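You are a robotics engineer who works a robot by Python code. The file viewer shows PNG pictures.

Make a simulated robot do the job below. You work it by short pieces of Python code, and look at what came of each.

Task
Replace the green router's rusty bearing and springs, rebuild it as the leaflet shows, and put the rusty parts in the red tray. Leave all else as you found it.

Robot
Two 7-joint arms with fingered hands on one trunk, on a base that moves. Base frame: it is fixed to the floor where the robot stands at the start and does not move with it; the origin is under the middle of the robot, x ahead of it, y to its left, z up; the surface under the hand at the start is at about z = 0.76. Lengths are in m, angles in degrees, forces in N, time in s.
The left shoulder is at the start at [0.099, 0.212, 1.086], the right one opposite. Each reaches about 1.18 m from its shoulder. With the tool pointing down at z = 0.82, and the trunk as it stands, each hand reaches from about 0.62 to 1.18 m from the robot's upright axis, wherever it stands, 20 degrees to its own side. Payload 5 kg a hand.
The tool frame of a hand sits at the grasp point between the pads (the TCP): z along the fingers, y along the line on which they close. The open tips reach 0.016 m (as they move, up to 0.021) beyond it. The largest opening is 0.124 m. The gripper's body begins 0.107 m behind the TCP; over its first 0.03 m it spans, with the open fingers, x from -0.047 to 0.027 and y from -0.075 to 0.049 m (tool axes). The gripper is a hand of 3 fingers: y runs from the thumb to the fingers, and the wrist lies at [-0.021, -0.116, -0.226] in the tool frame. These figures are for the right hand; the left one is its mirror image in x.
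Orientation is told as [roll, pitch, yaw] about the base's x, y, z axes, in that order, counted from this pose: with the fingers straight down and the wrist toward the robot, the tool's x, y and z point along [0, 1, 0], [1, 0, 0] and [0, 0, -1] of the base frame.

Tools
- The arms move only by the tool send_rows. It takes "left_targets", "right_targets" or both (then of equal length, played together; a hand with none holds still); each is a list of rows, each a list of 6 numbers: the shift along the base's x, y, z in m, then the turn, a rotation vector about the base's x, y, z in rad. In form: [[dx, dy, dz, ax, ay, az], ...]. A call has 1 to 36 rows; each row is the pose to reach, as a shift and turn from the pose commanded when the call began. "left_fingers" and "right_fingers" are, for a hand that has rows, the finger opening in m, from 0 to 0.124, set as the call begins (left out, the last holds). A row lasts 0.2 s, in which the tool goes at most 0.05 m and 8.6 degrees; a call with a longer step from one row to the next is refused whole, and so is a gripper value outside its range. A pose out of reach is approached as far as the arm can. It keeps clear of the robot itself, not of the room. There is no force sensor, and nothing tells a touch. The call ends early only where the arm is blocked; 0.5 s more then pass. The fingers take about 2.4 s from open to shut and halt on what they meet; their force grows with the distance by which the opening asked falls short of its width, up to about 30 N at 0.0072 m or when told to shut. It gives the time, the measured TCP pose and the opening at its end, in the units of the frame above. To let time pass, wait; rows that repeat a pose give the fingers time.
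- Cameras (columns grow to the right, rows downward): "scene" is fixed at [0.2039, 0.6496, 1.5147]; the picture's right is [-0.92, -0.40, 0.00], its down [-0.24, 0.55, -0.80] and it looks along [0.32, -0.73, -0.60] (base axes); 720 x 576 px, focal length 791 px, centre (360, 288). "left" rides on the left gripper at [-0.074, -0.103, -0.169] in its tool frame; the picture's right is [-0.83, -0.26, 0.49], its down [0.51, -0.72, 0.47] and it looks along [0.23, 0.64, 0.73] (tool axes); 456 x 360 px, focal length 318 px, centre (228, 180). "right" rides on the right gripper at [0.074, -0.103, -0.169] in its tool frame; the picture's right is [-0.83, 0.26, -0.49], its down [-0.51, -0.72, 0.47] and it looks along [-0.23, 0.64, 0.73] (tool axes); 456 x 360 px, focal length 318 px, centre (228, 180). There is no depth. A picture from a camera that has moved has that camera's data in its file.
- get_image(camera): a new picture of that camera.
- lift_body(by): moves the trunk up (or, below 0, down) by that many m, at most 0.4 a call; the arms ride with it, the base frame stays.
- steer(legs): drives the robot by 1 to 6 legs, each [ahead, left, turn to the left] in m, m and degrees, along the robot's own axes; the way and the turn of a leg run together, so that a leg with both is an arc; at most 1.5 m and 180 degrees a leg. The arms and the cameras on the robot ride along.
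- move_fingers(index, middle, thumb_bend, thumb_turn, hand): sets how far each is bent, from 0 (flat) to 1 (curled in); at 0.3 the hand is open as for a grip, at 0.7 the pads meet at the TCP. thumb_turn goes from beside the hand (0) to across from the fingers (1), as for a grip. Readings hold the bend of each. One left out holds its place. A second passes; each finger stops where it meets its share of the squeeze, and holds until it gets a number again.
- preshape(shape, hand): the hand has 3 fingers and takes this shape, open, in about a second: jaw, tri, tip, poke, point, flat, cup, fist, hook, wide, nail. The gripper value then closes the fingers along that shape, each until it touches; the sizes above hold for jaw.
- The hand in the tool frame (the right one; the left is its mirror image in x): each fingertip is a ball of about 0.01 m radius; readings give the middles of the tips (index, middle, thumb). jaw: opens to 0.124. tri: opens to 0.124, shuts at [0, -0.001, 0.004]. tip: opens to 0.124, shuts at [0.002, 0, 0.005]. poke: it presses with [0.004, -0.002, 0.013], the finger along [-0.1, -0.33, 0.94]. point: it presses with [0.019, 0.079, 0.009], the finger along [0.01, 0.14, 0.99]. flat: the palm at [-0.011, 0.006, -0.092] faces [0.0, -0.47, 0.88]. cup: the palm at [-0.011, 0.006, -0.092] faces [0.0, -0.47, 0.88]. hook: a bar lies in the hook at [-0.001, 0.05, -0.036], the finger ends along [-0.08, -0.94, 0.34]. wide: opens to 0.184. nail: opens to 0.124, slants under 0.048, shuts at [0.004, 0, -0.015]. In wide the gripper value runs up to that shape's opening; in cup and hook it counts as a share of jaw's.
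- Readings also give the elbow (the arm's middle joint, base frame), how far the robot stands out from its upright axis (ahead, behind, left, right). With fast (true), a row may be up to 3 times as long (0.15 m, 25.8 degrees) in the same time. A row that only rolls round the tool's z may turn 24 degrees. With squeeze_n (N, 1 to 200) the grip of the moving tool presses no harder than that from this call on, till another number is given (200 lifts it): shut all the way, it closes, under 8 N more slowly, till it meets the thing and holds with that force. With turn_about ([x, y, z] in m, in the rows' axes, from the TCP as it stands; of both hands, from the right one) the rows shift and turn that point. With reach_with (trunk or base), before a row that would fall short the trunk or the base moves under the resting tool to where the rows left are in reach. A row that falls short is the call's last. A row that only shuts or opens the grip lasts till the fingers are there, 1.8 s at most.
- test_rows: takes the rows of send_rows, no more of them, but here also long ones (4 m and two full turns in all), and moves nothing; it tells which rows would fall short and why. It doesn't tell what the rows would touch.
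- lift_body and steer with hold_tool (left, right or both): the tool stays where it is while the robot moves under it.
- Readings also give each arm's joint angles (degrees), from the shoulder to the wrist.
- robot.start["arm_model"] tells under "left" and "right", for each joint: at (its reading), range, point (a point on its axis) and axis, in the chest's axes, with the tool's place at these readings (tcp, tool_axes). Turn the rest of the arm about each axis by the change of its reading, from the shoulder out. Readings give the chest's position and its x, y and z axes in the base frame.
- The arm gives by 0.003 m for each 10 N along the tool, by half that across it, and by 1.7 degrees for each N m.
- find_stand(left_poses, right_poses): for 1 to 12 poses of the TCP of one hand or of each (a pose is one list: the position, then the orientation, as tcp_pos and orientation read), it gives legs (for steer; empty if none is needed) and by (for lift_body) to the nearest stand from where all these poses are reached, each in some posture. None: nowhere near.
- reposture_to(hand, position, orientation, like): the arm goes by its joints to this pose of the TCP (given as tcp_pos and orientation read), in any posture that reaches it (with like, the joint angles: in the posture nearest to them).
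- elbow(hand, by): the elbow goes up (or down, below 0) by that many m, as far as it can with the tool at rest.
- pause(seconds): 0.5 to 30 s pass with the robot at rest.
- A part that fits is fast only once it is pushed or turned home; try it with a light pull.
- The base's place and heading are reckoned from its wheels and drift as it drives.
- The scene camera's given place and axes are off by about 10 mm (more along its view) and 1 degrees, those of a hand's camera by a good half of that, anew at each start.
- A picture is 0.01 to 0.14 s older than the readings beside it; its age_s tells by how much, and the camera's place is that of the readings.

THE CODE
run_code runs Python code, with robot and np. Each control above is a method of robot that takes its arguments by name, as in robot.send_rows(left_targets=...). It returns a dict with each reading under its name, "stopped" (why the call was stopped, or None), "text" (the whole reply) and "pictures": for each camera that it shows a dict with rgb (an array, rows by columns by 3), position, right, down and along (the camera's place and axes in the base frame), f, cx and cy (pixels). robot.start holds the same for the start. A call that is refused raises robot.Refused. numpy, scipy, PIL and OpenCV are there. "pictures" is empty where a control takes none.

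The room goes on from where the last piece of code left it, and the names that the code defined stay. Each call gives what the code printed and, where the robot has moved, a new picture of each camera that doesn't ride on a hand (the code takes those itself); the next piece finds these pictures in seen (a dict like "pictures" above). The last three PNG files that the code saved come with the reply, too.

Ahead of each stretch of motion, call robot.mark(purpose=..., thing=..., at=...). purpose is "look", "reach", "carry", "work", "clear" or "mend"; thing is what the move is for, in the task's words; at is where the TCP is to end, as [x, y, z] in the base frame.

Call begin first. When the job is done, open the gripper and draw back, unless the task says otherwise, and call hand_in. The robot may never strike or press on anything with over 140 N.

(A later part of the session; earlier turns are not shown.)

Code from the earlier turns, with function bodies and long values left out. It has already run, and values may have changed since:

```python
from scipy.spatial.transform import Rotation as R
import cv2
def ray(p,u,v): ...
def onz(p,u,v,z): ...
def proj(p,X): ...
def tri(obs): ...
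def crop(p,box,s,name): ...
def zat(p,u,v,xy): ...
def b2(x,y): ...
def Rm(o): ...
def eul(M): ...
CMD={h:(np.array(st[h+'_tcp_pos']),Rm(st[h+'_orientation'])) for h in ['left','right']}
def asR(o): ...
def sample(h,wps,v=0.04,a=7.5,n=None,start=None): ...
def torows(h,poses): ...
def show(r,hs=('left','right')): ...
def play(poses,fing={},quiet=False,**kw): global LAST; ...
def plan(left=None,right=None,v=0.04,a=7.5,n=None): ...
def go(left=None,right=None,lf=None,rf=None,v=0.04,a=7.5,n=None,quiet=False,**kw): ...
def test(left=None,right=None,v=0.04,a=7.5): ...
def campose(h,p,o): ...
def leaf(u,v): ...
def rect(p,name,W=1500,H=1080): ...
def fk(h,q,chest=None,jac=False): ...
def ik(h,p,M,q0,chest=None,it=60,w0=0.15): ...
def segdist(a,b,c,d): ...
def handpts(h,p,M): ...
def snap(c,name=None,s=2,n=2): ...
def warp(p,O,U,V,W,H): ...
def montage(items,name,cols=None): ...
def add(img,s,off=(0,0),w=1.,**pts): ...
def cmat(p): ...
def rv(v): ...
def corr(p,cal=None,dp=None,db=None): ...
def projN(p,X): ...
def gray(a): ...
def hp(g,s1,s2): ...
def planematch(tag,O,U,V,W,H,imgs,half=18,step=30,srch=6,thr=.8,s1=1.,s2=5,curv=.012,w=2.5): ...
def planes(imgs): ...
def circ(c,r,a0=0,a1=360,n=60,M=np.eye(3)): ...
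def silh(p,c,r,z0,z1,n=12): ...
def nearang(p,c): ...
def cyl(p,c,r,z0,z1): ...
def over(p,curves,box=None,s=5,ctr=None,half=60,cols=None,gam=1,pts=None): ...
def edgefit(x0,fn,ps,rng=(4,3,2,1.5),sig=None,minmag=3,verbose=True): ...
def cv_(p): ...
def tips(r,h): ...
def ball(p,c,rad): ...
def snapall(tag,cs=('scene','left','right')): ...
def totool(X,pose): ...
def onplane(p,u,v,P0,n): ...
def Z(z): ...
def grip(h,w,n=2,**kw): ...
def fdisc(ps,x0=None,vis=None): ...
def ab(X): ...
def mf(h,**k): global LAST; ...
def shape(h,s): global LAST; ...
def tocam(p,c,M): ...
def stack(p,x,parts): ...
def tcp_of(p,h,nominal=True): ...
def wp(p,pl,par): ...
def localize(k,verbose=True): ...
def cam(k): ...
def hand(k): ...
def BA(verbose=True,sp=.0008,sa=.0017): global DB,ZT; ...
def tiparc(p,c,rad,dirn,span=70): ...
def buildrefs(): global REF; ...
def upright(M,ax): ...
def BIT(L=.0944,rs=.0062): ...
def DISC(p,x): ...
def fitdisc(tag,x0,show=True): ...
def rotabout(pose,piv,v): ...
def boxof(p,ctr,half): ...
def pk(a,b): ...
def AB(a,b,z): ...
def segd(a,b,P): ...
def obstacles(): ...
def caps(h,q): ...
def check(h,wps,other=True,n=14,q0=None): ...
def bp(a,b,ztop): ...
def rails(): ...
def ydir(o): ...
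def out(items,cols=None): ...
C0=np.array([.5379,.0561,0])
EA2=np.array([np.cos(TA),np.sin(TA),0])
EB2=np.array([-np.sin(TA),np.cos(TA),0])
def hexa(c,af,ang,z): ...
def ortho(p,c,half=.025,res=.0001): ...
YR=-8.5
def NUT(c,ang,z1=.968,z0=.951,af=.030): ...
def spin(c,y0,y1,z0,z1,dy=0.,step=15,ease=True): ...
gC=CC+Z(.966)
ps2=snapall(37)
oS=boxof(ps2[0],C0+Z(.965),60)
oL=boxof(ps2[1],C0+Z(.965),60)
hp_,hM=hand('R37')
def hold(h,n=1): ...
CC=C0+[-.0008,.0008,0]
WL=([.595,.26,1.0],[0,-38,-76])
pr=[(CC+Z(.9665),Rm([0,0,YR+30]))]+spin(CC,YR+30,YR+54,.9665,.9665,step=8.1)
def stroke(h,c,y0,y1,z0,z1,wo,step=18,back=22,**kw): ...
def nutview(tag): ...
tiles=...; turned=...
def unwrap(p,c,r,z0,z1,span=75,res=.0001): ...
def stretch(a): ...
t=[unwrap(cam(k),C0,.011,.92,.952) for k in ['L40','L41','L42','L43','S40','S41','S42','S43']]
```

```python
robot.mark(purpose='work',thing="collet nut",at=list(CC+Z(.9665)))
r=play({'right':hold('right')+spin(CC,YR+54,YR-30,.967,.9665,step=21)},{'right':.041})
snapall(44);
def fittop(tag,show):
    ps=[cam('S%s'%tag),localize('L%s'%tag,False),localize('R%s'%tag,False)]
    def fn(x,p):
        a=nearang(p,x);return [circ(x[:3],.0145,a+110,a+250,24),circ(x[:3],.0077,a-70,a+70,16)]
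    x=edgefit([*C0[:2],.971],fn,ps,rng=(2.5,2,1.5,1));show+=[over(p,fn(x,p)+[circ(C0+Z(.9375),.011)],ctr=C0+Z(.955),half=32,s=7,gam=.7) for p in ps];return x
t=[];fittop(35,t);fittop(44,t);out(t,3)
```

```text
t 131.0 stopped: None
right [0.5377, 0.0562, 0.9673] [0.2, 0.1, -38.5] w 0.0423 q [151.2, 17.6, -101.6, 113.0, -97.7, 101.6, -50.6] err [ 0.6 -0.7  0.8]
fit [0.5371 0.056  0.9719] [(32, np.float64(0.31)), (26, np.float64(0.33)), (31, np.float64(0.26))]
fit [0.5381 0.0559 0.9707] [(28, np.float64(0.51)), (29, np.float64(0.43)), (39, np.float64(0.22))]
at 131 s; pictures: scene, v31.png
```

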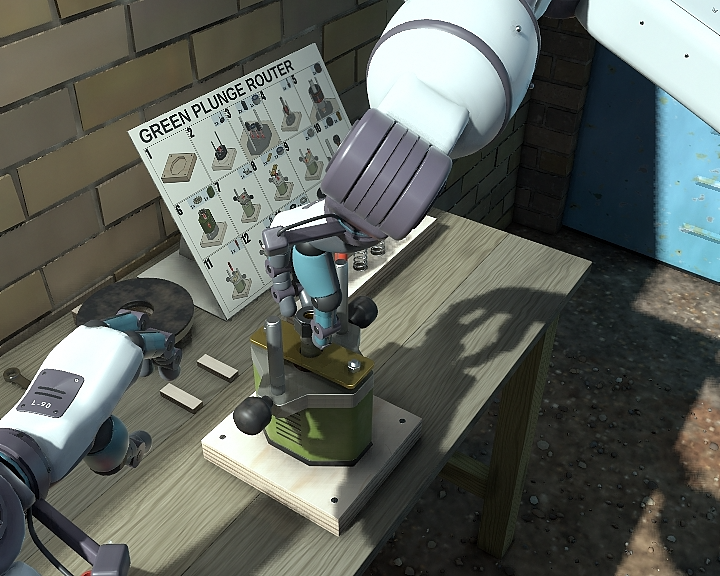

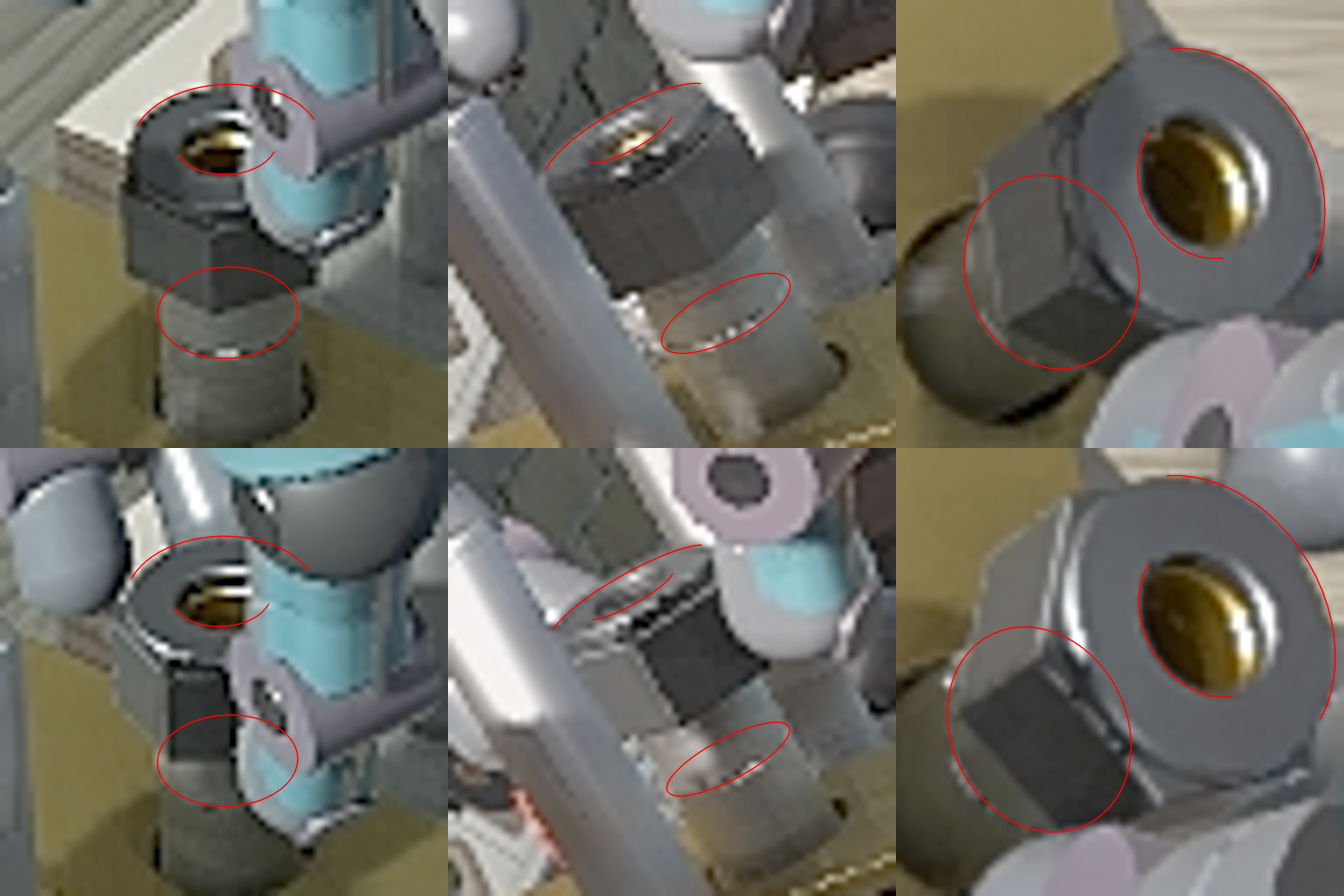

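```python
def hexedges(p,c,af,ang,z0,z1,top=False):
    # visible upright edges and lower edges; ang = direction of a flat's normal
    V0=hexa(c,af,ang,z0);V1=hexa(c,af,ang,z1);o=[];d=p['position'][:2]-np.array(c[:2]);t=np.linspace(.12,.88,10)[:,None]
    return V0,V1,t,d
def fithex(ps,c,af,z0,z1,a0,rng=(3,2,1.5,1),topedge=False,sig=(.002,.002,.3),verbose=True):
    vis={}
    for p in ps:
        d=p['position'][:2]-np.array(c[:2]);d/=np.linalg.norm(d)
        vis[id(p)]=[np.cos(np.radians(a0+60+60*i))*d[0]+np.sin(np.radians(a0+60+60*i))*d[1]>.15 for i in range(6)]
    def fn(x,p):
        V0=hexa(x,af,np.degrees(x[2]),z0);V1=hexa(x,af,np.degrees(x[2]),z1);t=np.linspace(.12,.88,10)[:,None];v=vis[id(p)];o=[]
        for i in range(6):
            if v[i]: o.append(V0[i]+t*(V0[i+1]-V0[i]))
            elif topedge: o.append(V1[i]+t*(V1[i+1]-V1[i]))
            if (v[i] or v[i-1]) and not topedge: o.append(V0[i]+t*(V1[i]-V0[i]))
        return o
    x=edgefit([c[0],c[1],np.radians(a0)],fn,ps,rng=rng,sig=sig,verbose=verbose);return x,fn
ps=[cam('S44'),cam('L44'),cam('R44')]
x,fn=fithex(ps,C0,.030,.951,.967,YR-4);print(np.degrees(x[2])-YR)
out([over(p,fn(x,p),ctr=C0+Z(.96),half=32,s=6,gam=.7) for p in ps],3)
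```

```text
fit [ 0.5384  0.0564 -0.0054] [(44, np.float64(0.39)), (36, np.float64(0.2)), (55, np.float64(0.28))]
8.192254522416809
at 131 s; pictures: v32.png
```

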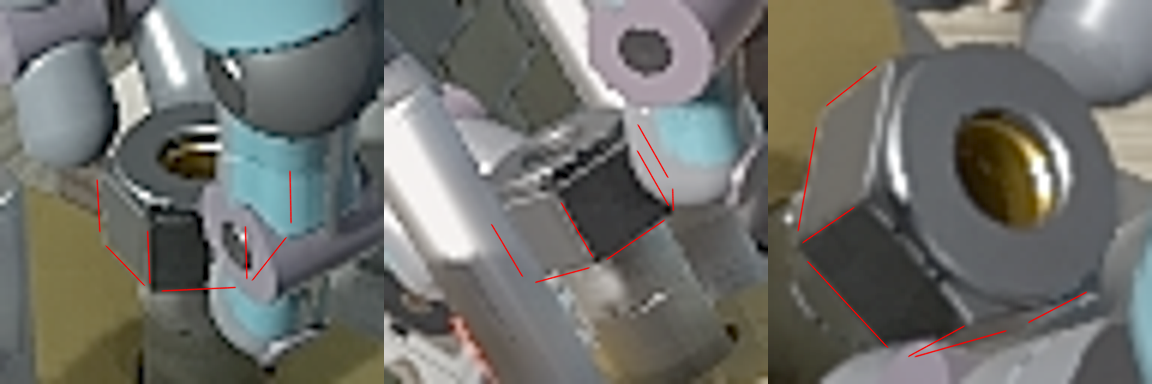

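```python
CC=np.array([.5380,.0572,0])
r=play({'right':spin(CC,YR-30,0,.9665,.966,step=14)},quiet=True)
r=grip('right',0,n=1)
robot.mark(purpose='work',thing="collet nut",at=list(CC+Z(.979)))
r=play({'right':spin(CC,0,12,.966,.972,step=4)+spin(CC,12,0,.972,.9785,step=4)});print(r['right_fingertips'])
out(nutview(45))
```

```text
right t 134.2 w 0.0274 tips [[0.0123, 0.021, 0.0045], [-0.0123, 0.0188, 0.0039], [0.0003, -0.0233, 0.0024]] err [ 1.6 -2.  -0.9] [0.0, 0.0, 0.3] None
t 135.9 stopped: None
right [0.5398, 0.0556, 0.9726] [0.0, -0.2, 0.0] w 0.0164 q [150.9, 28.0, -99.7, 120.7, -108.1, 82.5, -85.1] err [ 1.8 -1.6 -5.9]
[[0.0126, 0.02, 0.0042], [-0.012, 0.0161, 0.0044], [-0.0017, -0.022, 0.0035]]
at 136 s; pictures: scene, v33.png
```

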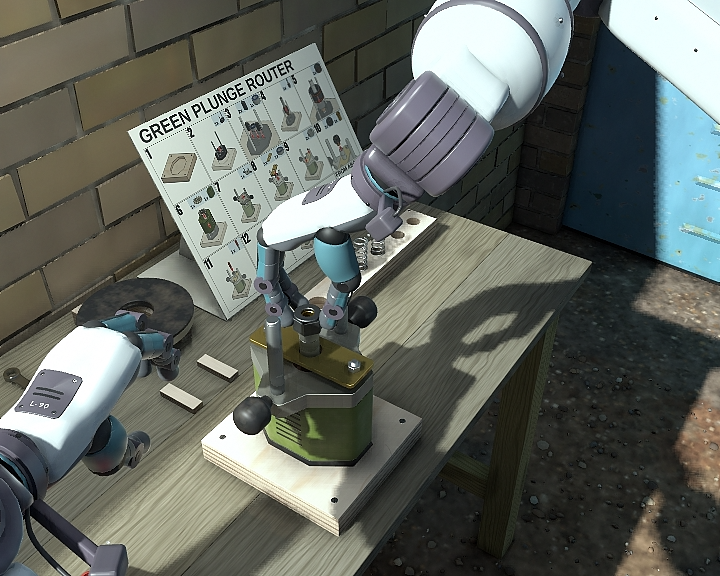

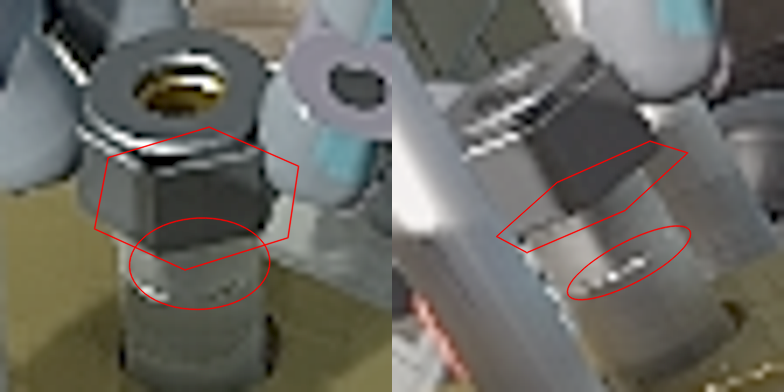

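```python
robot.mark(purpose='mend',thing="collet nut",at=list(CC+Z(.97)))
r=go(right=[(CC+Z(.9705),[0,0,0],.004)]);r=grip('right',.041,n=1)
robot.mark(purpose='reach',thing="spindle",at=list(C0+Z(.936)))
r=shape('left','tip');print(r['left_bend'])
ps=snapall(46)
out([over(ps[0],[],box=(0,280,240,520),s=3),over(ps[1],[],box=(0,0,456,360),s=2)])
kb=edgefit([*(C0+.105*EB2)[:2],.90,.021],lambda x,p:[ball(p,x[:3],x[3])],[cam(k) for k in ['S34','L2','R4','L26']],rng=(6,4,3,2));print(ab(kb[:3]-C0))
```

```text
t 137.0 stopped: None
right [0.5393, 0.0533, 0.9692] [0.0, -0.4, -0.1] w 0.0163 q [150.6, 28.0, -99.9, 120.8, -108.6, 82.4, -85.0] err [ 1.3 -3.9 -1.3]
right t 138.5 w 0.0413 tips [[0.0115, 0.0298, 0.0049], [-0.0131, 0.0296, 0.005], [0.0, -0.0314, 0.0026]] err [ 0.3 -2.9  0.1] [0.0, -0.1, -0.1] None
left tip 0.1185 [[-0.0004, 0.0711, 0.0032], [0.0129, -0.0052, -0.0513], [0.0, -0.0717, 0.0023]]
[0.3, 0.91, 0.34, 0.98]
fit [0.5536 0.157  0.9049 0.0198] [(24, np.float64(0.63)), (28, np.float64(0.7)), (25, np.float64(0.63)), (27, np.float64(0.48))]
[-0.0026  0.1021  0.9049]
at 139 s; pictures: scene, v34.png
```

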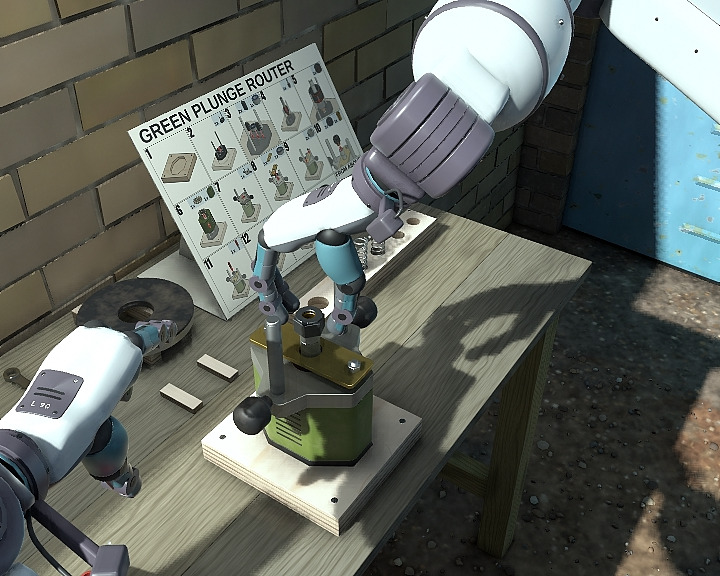

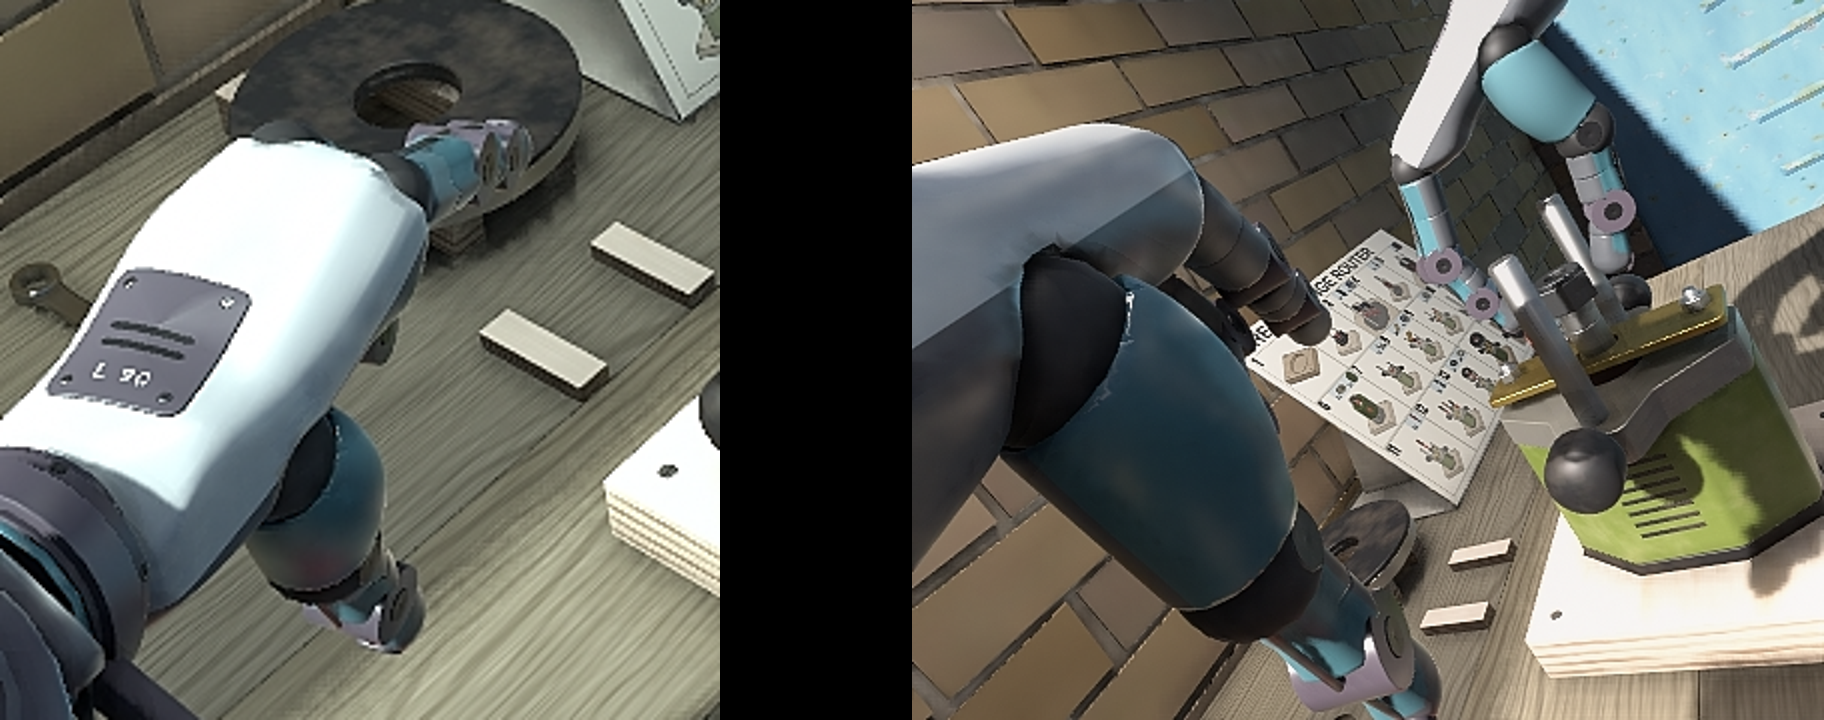

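```python
r=mf('left',middle=0.,index=.5,thumb_bend=.5,thumb_turn=.94)
def Rz(d): return R.from_euler('z',d,degrees=True).as_matrix()
MH=Rz(YR)@Rm([-71,0,0]);print(MH,eul(MH))
gH=C0+Z(.9365)-MH@[-.007,0,.004]
check('left',[(gH-.13*MH[:,2],MH),(gH,MH)]);test(left=[(gH-.13*MH[:,2],MH),(gH,MH)])
```

```text
left t 140.7 w 0.1004 [0.34, 0.85, 0.42, 0.95] tips [[-0.0086, 0.0647, 0.0052], [0.0134, -0.0003, -0.0406], [-0.0101, -0.0501, 0.0059]] err [-2.1  0.8 -1.1] [0.3, -37.9, -75.9] None
[[ 0.0481  0.989  -0.1398]
 [ 0.322  -0.1478 -0.9351]
 [-0.9455  0.     -0.3256]] [-71.    0.   -8.5]
left ikerr 0.0 [ 69.  56. -33. 124.  85. -36.  61.] {'cols': (0.001, 'hand'), 'body': (-0.001, 'hand'), 'other': (0.025, 'hand')}
every row is in reach
left fingertips at the last pose, as now bent (base frame): [[0.601, 0.044, 0.937], [0.544, 0.105, 0.931], [0.487, 0.061, 0.939]]
at 141 s; pictures: scene
```

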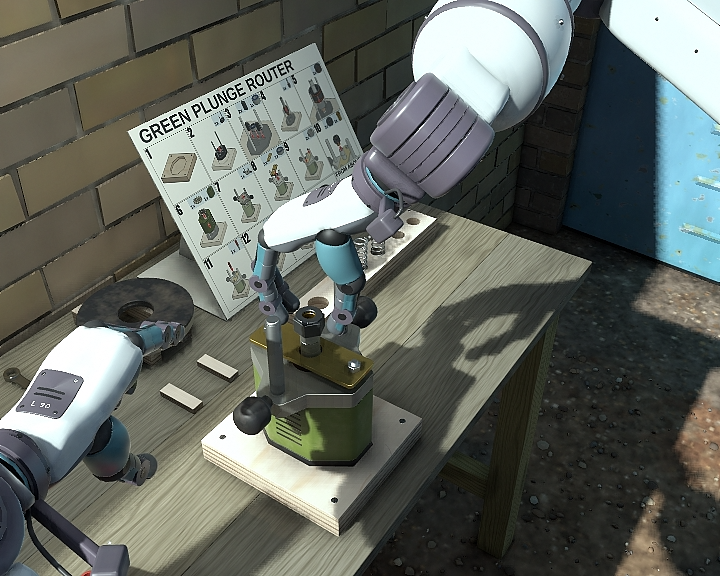

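```python
p1=snap('left',None,0)
r=mf('left',middle=0.)
p2=snap('left',None,0)
out([p1['rgb'],p2['rgb']])
```

```text
left t 142.0 w 0.0839 [0.37, 0.78, 0.48, 0.95] tips [[-0.0088, 0.0553, 0.0077], [0.0151, 0.0092, -0.0261], [-0.0104, -0.0437, 0.0039]] err [-2.1  0.8 -1.1] [0.2, -37.9, -75.9] None
at 142 s; pictures: scene, v35.png
```

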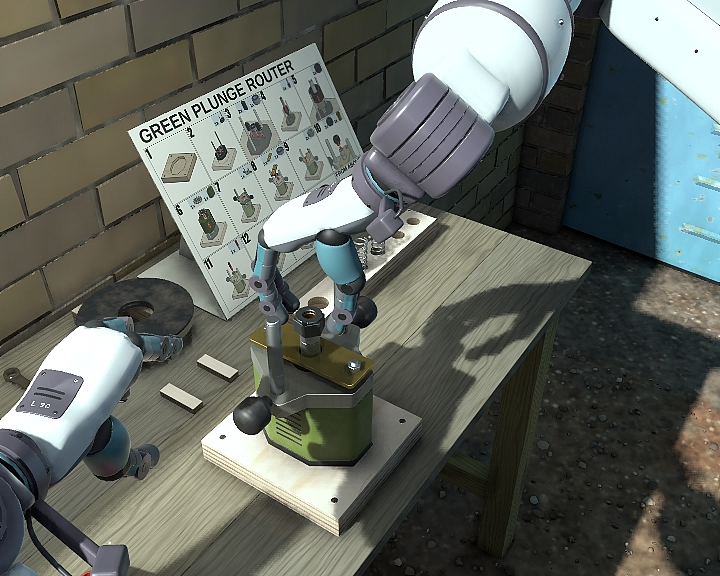

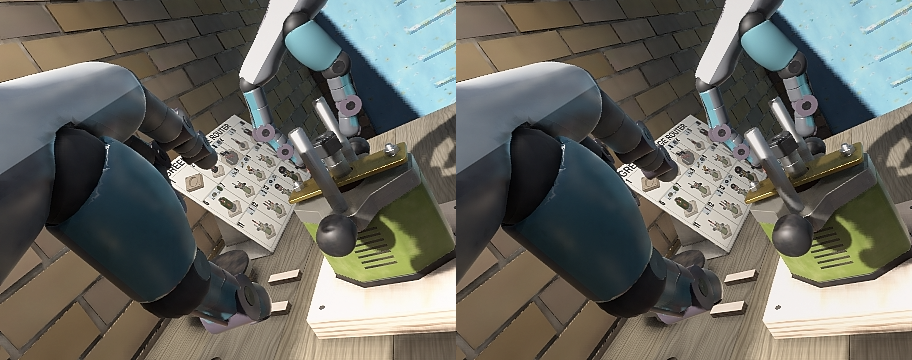

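```python
pre=gH-.125*MH[:,2]
robot.mark(purpose='reach',thing="spindle",at=list(gH))
r=go(left=[([.57,.225,1.0],[-40,-22,-42]),(pre,MH)],squeeze_n=200);print(r['left_bend'],r['left_fingertips'])
r=mf('left',middle=0.)
```

```text
t 145.1 stopped: None
left [0.5556, 0.1794, 0.9721] [-71.0, 0.1, -8.3] w 0.0691 q [67.8, 67.6, -27.6, 118.0, 113.8, -36.4, 39.8] err [-0.7  0.4  0.2]
[0.5, 0.12, 0.5, 0.95] [[-0.0083, 0.0408, 0.0051], [0.016, 0.1117, -0.011], [-0.0099, -0.0428, 0.0042]]
left t 146.4 w 0.0693 [0.5, 0.0, 0.57, 0.95] tips [[-0.0083, 0.0408, 0.0051], [0.0146, 0.131, -0.0239], [-0.0099, -0.0428, 0.0042]] err [-0.6  0.8  0.4] [-70.9, 0.0, -8.4] None
at 146 s; pictures: scene
```

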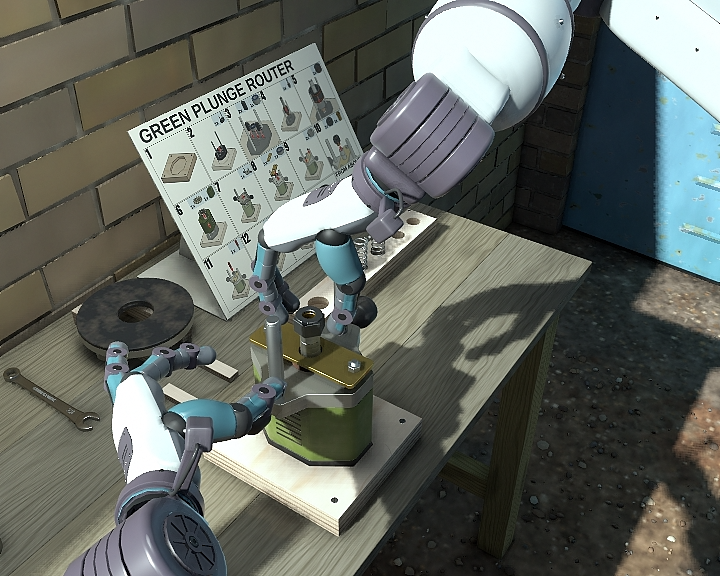

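```python
gH=C0+Z(.9365)-MH@[-.009,-.0005,.004]+[.0006,-.0006,0]
r=go(left=[(gH+.045*EB2+Z(.011),MH,.022),(gH,MH,.012)])
ps=snapall(47);print(tips(r,'left')-C0)
out([over(p,[],ctr=C0+Z(.94),half=90,s=3,gam=.8) for p in ps],3)
```

```text
t 148.6 stopped: None
left [0.5397, 0.062, 0.929] [-71.0, 0.0, -8.4] w 0.0694 q [73.3, 59.2, -40.1, 124.2, 86.8, -30.4, 61.6] err [-0.3 -0.1 -0.3]
[[ 0.0411 -0.0075  0.9352]
 [ 0.1354  0.0138  0.923 ]
 [-0.0436  0.0061  0.9373]]
at 149 s; pictures: scene, v36.png
```

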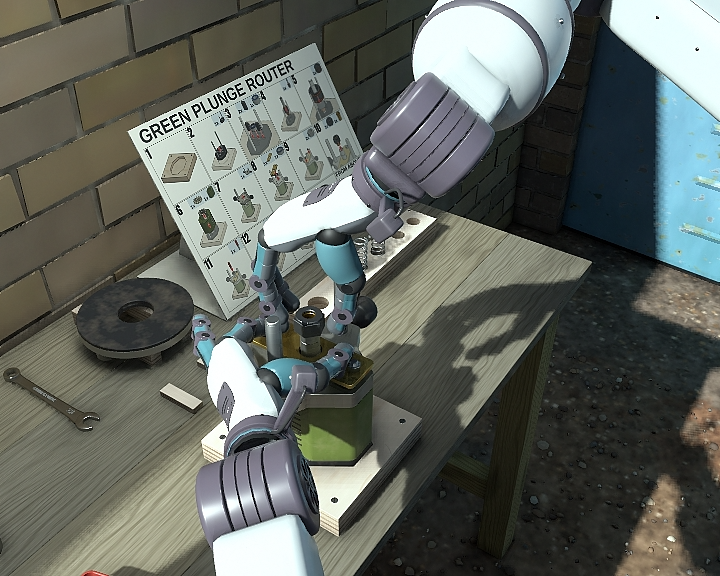

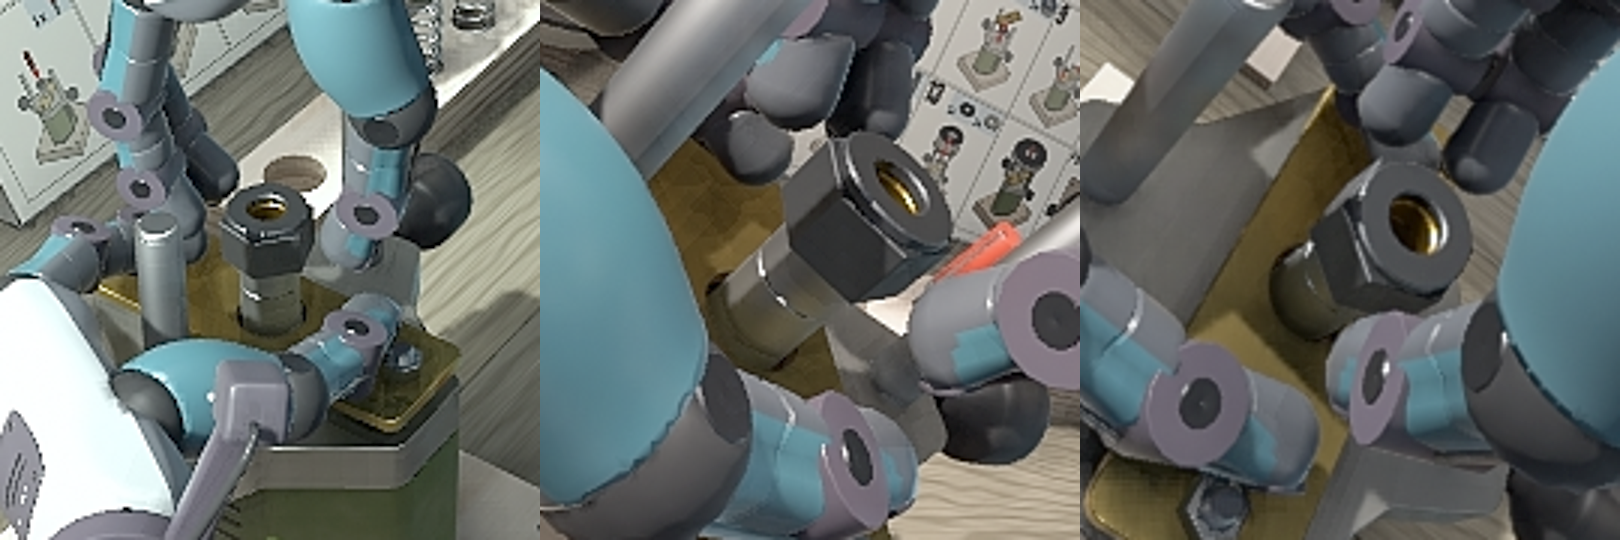

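```python
robot.mark(purpose='work',thing="spindle",at=list(gH))
r=mf('left',index=.75,thumb_bend=.75)
T=tips(r,'left')-C0;print(T,np.linalg.norm(T[:,:2],axis=1))
if np.linalg.norm(T[[0,2],:2],axis=1).max()>.0205:
    r=mf('left',index=.75,thumb_bend=.75);T=tips(r,'left')-C0;print(T,np.linalg.norm(T[:,:2],axis=1))
ps=snapall(48)
out([over(p,[],ctr=C0+Z(.945),half=70,s=4,gam=.8) for p in ps],3)
x,fn=fithex(ps,C0,.030,.951,.967,0);print(np.degrees(x[2]))
```

```text
left t 149.9 w 0.021 [0.64, 0.0, 0.72, 0.97] tips [[-0.0101, 0.021, 0.0032], [0.0146, 0.131, -0.0239], [-0.0101, -0.015, 0.0054]] err [-1.4  1.8 -1.7] [-71.0, -0.1, -8.5] None
[[ 0.0205 -0.0015  0.9361]
 [ 0.1343  0.0155  0.9218]
 [-0.0154  0.0017  0.9354]] [0.0206 0.1352 0.0155]
left t 150.8 w 0.0209 [0.63, 0.0, 0.74, 0.97] tips [[-0.0088, 0.0208, 0.0054], [0.0146, 0.131, -0.0239], [-0.009, -0.0149, 0.0046]] err [-2.2  0.7 -0.5] [-71.1, 0.0, -8.5] None
[[ 0.0193 -0.0042  0.9354]
 [ 0.1335  0.0144  0.9227]
 [-0.0159  0.0017  0.9358]] [0.0198 0.1343 0.016 ]
fit [0.5417 0.055  0.2034] [(65, np.float64(0.2)), (55, np.float64(0.4)), (45, np.float64(0.28))]
11.655199531218788
at 151 s; pictures: scene, v37.png
```

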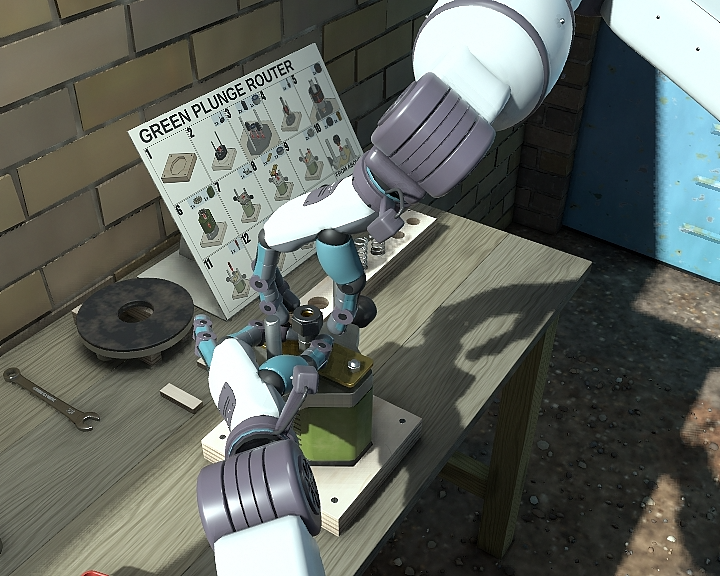

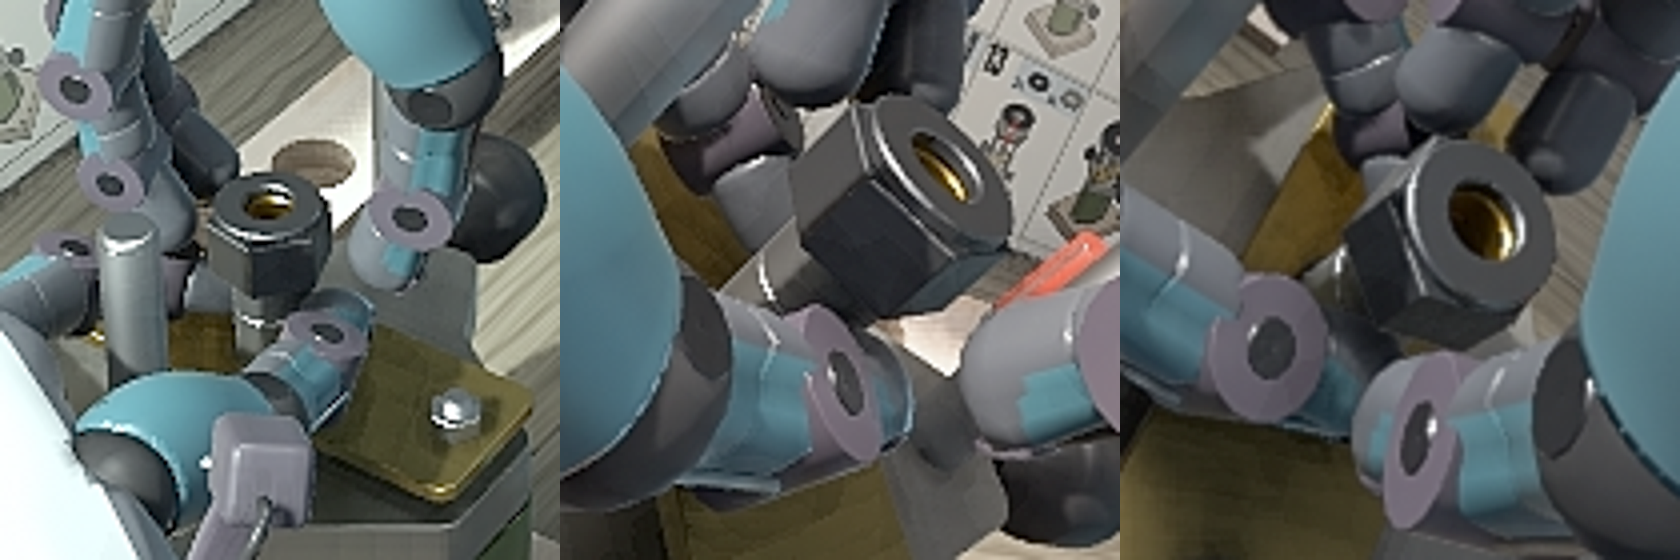

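```python
CC=np.array([.5395,.0572,0])
robot.mark(purpose='work',thing="collet nut",at=list(CC+Z(.9672)))
pr=spin(CC,0,-48,.9705,.9675,step=16)
r=play({'right':pr,'left':sample('left',[(gH-.002*EA2,MH)],n=len(pr))})
r=grip('right',0,n=1)
def nutview2(tag):
    snapall(tag,['scene','left']);pl=cam('L'+str(tag))
    return [over(cam('S'+str(tag)),[],box=(280,295,340,365),s=6,gam=.7),over(pl,[],box=(240,140,360,280),s=3,gam=.7)]
t=nutview2(49)
r=play({'right':spin(CC,-48,-28,.9675,.9675,step=5)},quiet=True);show(r);print(r['left_fingertips'],r['right_fingertips']);t+=nutview2(50)
r=play({'right':spin(CC,-28,45.5,.9675,.968,step=12)},quiet=True);show(r);print(r['left_fingertips'],r['right_fingertips']);t+=nutview2(51)
out(t[0::2]+t[1::2],3)
```

```text
t 151.9 stopped: None
right [0.5378, 0.0563, 0.9695] [0.4, 0.3, -48.0] w 0.0408 q [151.2, 16.0, -101.7, 110.2, -93.8, 105.1, -43.3] err [-1.7 -0.9  2. ]
left [0.5362, 0.0619, 0.9282] [-71.2, -0.1, -8.6] w 0.0206 q [72.8, 59.4, -40.0, 124.3, 87.4, -30.0, 60.8] err [-1.8 -0.5 -1.1]
right t 153.6 w 0.0242 tips [[0.0135, 0.0219, 0.0054], [-0.0127, 0.0233, 0.0043], [-0.0008, -0.0193, 0.0028]] err [-1.1 -0.3 -0.6] [0.3, 0.0, -47.8] None
t 154.8 stopped: None
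left [0.5362, 0.0616, 0.9281] [-71.0, -0.2, -8.2] w 0.0203 q [72.9, 59.5, -40.1, 124.6, 86.1, -30.1, 62.1] err [-1.8 -0.8 -1.2]
right [0.5391, 0.0563, 0.9681] [-0.2, -0.2, -27.7] w 0.0229 q [151.0, 20.2, -101.2, 115.5, -101.9, 97.3, -60.1] err [-0.4 -0.9  0.6]
[[-0.0087, 0.0222, 0.005], [0.0146, 0.131, -0.0239], [-0.01, -0.0126, 0.0048]] [[0.0132, 0.0198, 0.0033], [-0.0129, 0.0221, 0.004], [0.0052, -0.0183, 0.0026]]
t 156.5 stopped: None
left [0.5363, 0.0618, 0.9282] [-70.9, 0.0, -8.4] w 0.0201 q [73.4, 59.8, -40.5, 124.6, 86.6, -29.9, 62.0] err [-1.7 -0.6 -1.1]
right [0.5388, 0.0548, 0.9687] [-0.2, 0.0, 45.7] w 0.0219 q [144.8, 37.0, -96.5, 118.4, -98.7, 57.9, -138.3] err [-0.7 -2.4  0.7]
[[-0.0087, 0.0222, 0.005], [0.0146, 0.131, -0.0239], [-0.0088, -0.0126, 0.0053]] [[0.013, 0.0192, 0.0042], [-0.0133, 0.0236, 0.0058], [0.0002, -0.02, 0.0033]]
at 157 s; pictures: scene, v38.png
```

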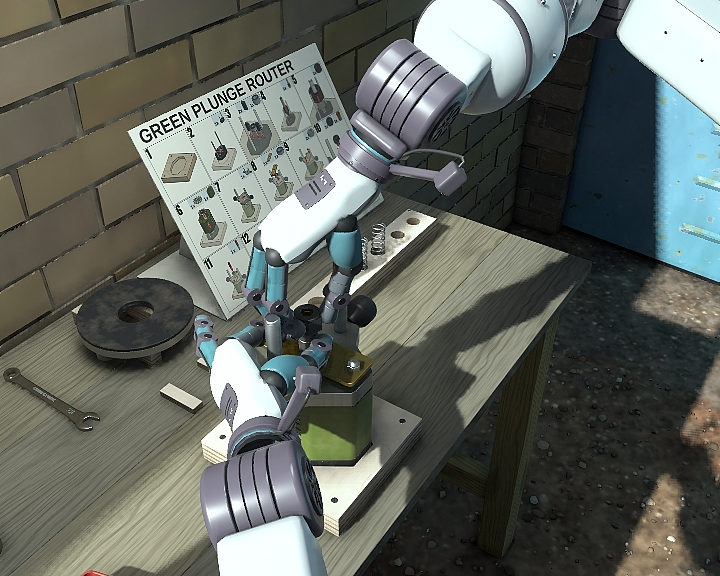

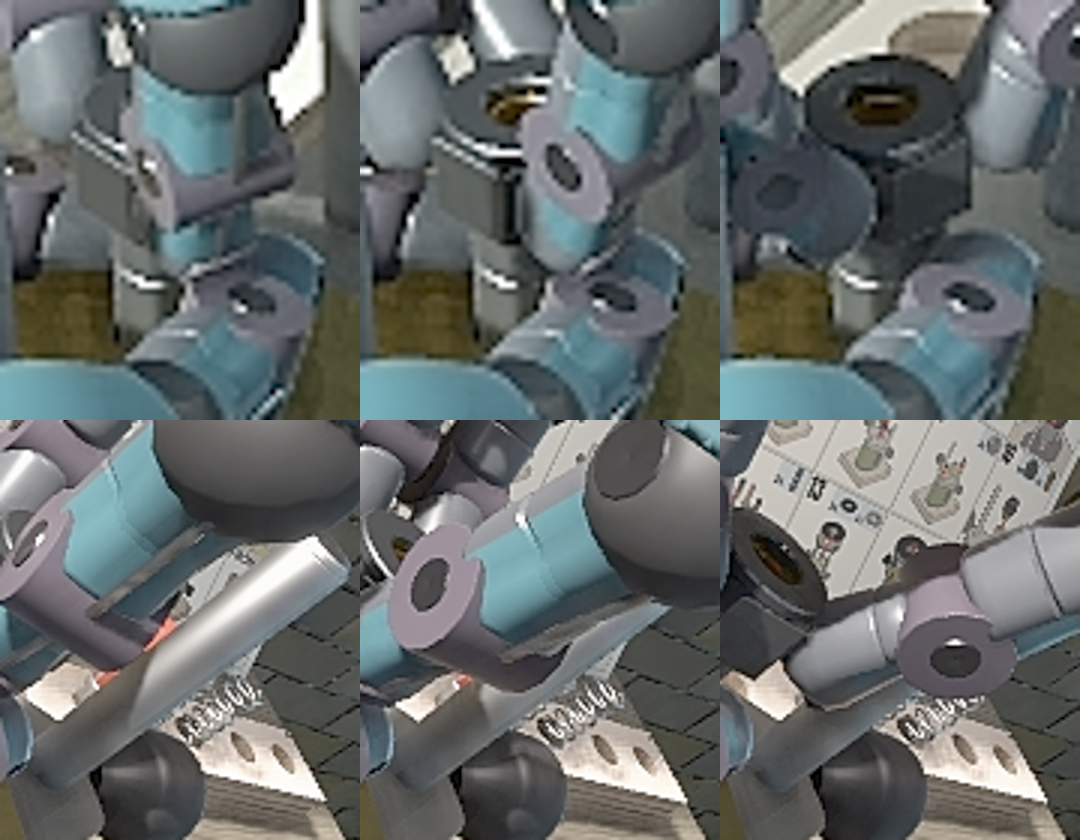

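```python
def nutz(tag,show,z0=.971):
    snapall(tag);ps=[cam('S%s'%tag),cam('L%s'%tag),cam('R%s'%tag)]
    def fn(x,p):
        a=nearang(p,x);return [circ(x[:3],.0143,a+110,a+250,24),circ(x[:3],.0075,a-70,a+70,16)]
    x=edgefit([.5405,.0558,z0],fn,ps,rng=(2.5,2,1.5,1));show+=[over(p,fn(x,p)+[circ([*x[:2],.9375],.011)],ctr=C0+Z(.957),half=h,s=s,gam=.7) for p,h,s in zip(ps,(30,60,42),(6,3,4))];return x
t=[];nutz(51,t)
for i in range(2):
    r=stroke('right',CC,YR-54,YR+54,.968,.9685,.042)
    if r['stopped']: break
    nutz(52+i,t)
out(t,3)
```

```text
fit [0.5408 0.0565 0.9727] [(38, np.float64(0.3)), (26, np.float64(0.44)), (24, np.float64(0.42))]
t 162.1 w 0.0172 [-0.9, -0.5, 45.8] err [ 0.8 -2.8  1.1] [[0.0122, 0.0145, 0.003], [-0.0133, 0.019, 0.0048], [-0.0002, -0.0181, 0.0028]] None
fit [0.5433 0.056  0.9698] [(18, np.float64(0.23)), (21, np.float64(0.45)), (36, np.float64(0.33))]
t 167.8 w 0.0127 [-0.9, -0.7, 46.0] err [ 0.8 -3.   2.7] [[0.0139, 0.0165, 0.0059], [-0.0132, 0.0121, 0.0022], [-0.0056, -0.0161, 0.0021]] None
fit [0.5374 0.0597 0.9721] [(30, np.float64(0.26)), (33, np.float64(0.21)), (32, np.float64(0.27))]
at 168 s; pictures: scene, v39.png
```

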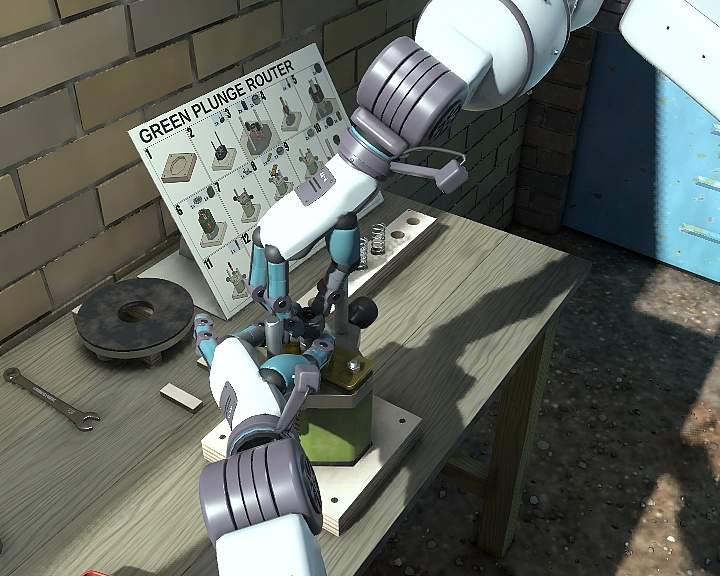

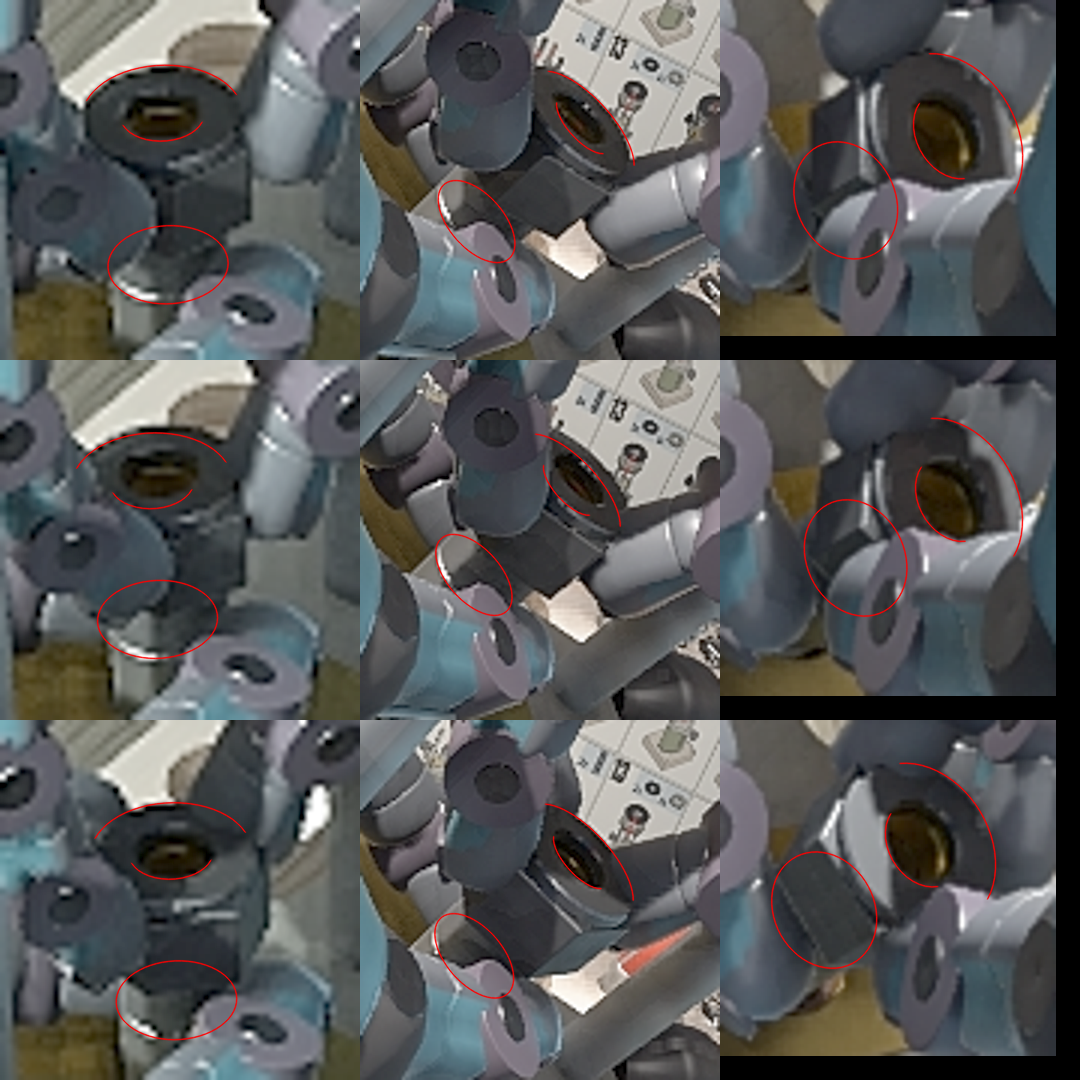

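```python
robot.mark(purpose='mend',thing="collet nut",at=list(CC+Z(.966)))
r=play({'right':hold('right')+spin(CC,YR+54,YR-10,.9685,.966,step=21)},{'right':.044});print(r['left_fingertips'])
t=[];x=nutz(54,t)
ps=[cam(c+'54') for c in 'SLR']
out([over(p,[],ctr=C0+Z(.955),half=h,s=s,gam=.7) for p,h,s in zip(ps,(36,72,54),(8,4,5))]+[over(cam(c+'48'),[],ctr=C0+Z(.955),half=h,s=s,gam=.7) for c,h,s in zip('SLR',(36,72,54),(8,4,5))],3)
```

```text
t 170.5 stopped: None
right [0.5382, 0.0562, 0.9667] [0.3, -0.1, -18.3] w 0.043 q [152.3, 22.6, -102.6, 118.0, -104.3, 90.6, -67.5] err [-1.3 -1.   0.7]
[[-0.0098, 0.0179, 0.0033], [0.0146, 0.131, -0.0239], [-0.0102, -0.0104, 0.005]]
fit [0.541  0.059  0.9719] [(32, np.float64(0.44)), (36, np.float64(0.2)), (17, np.float64(0.26))]
at 171 s; pictures: scene, v40.png
```

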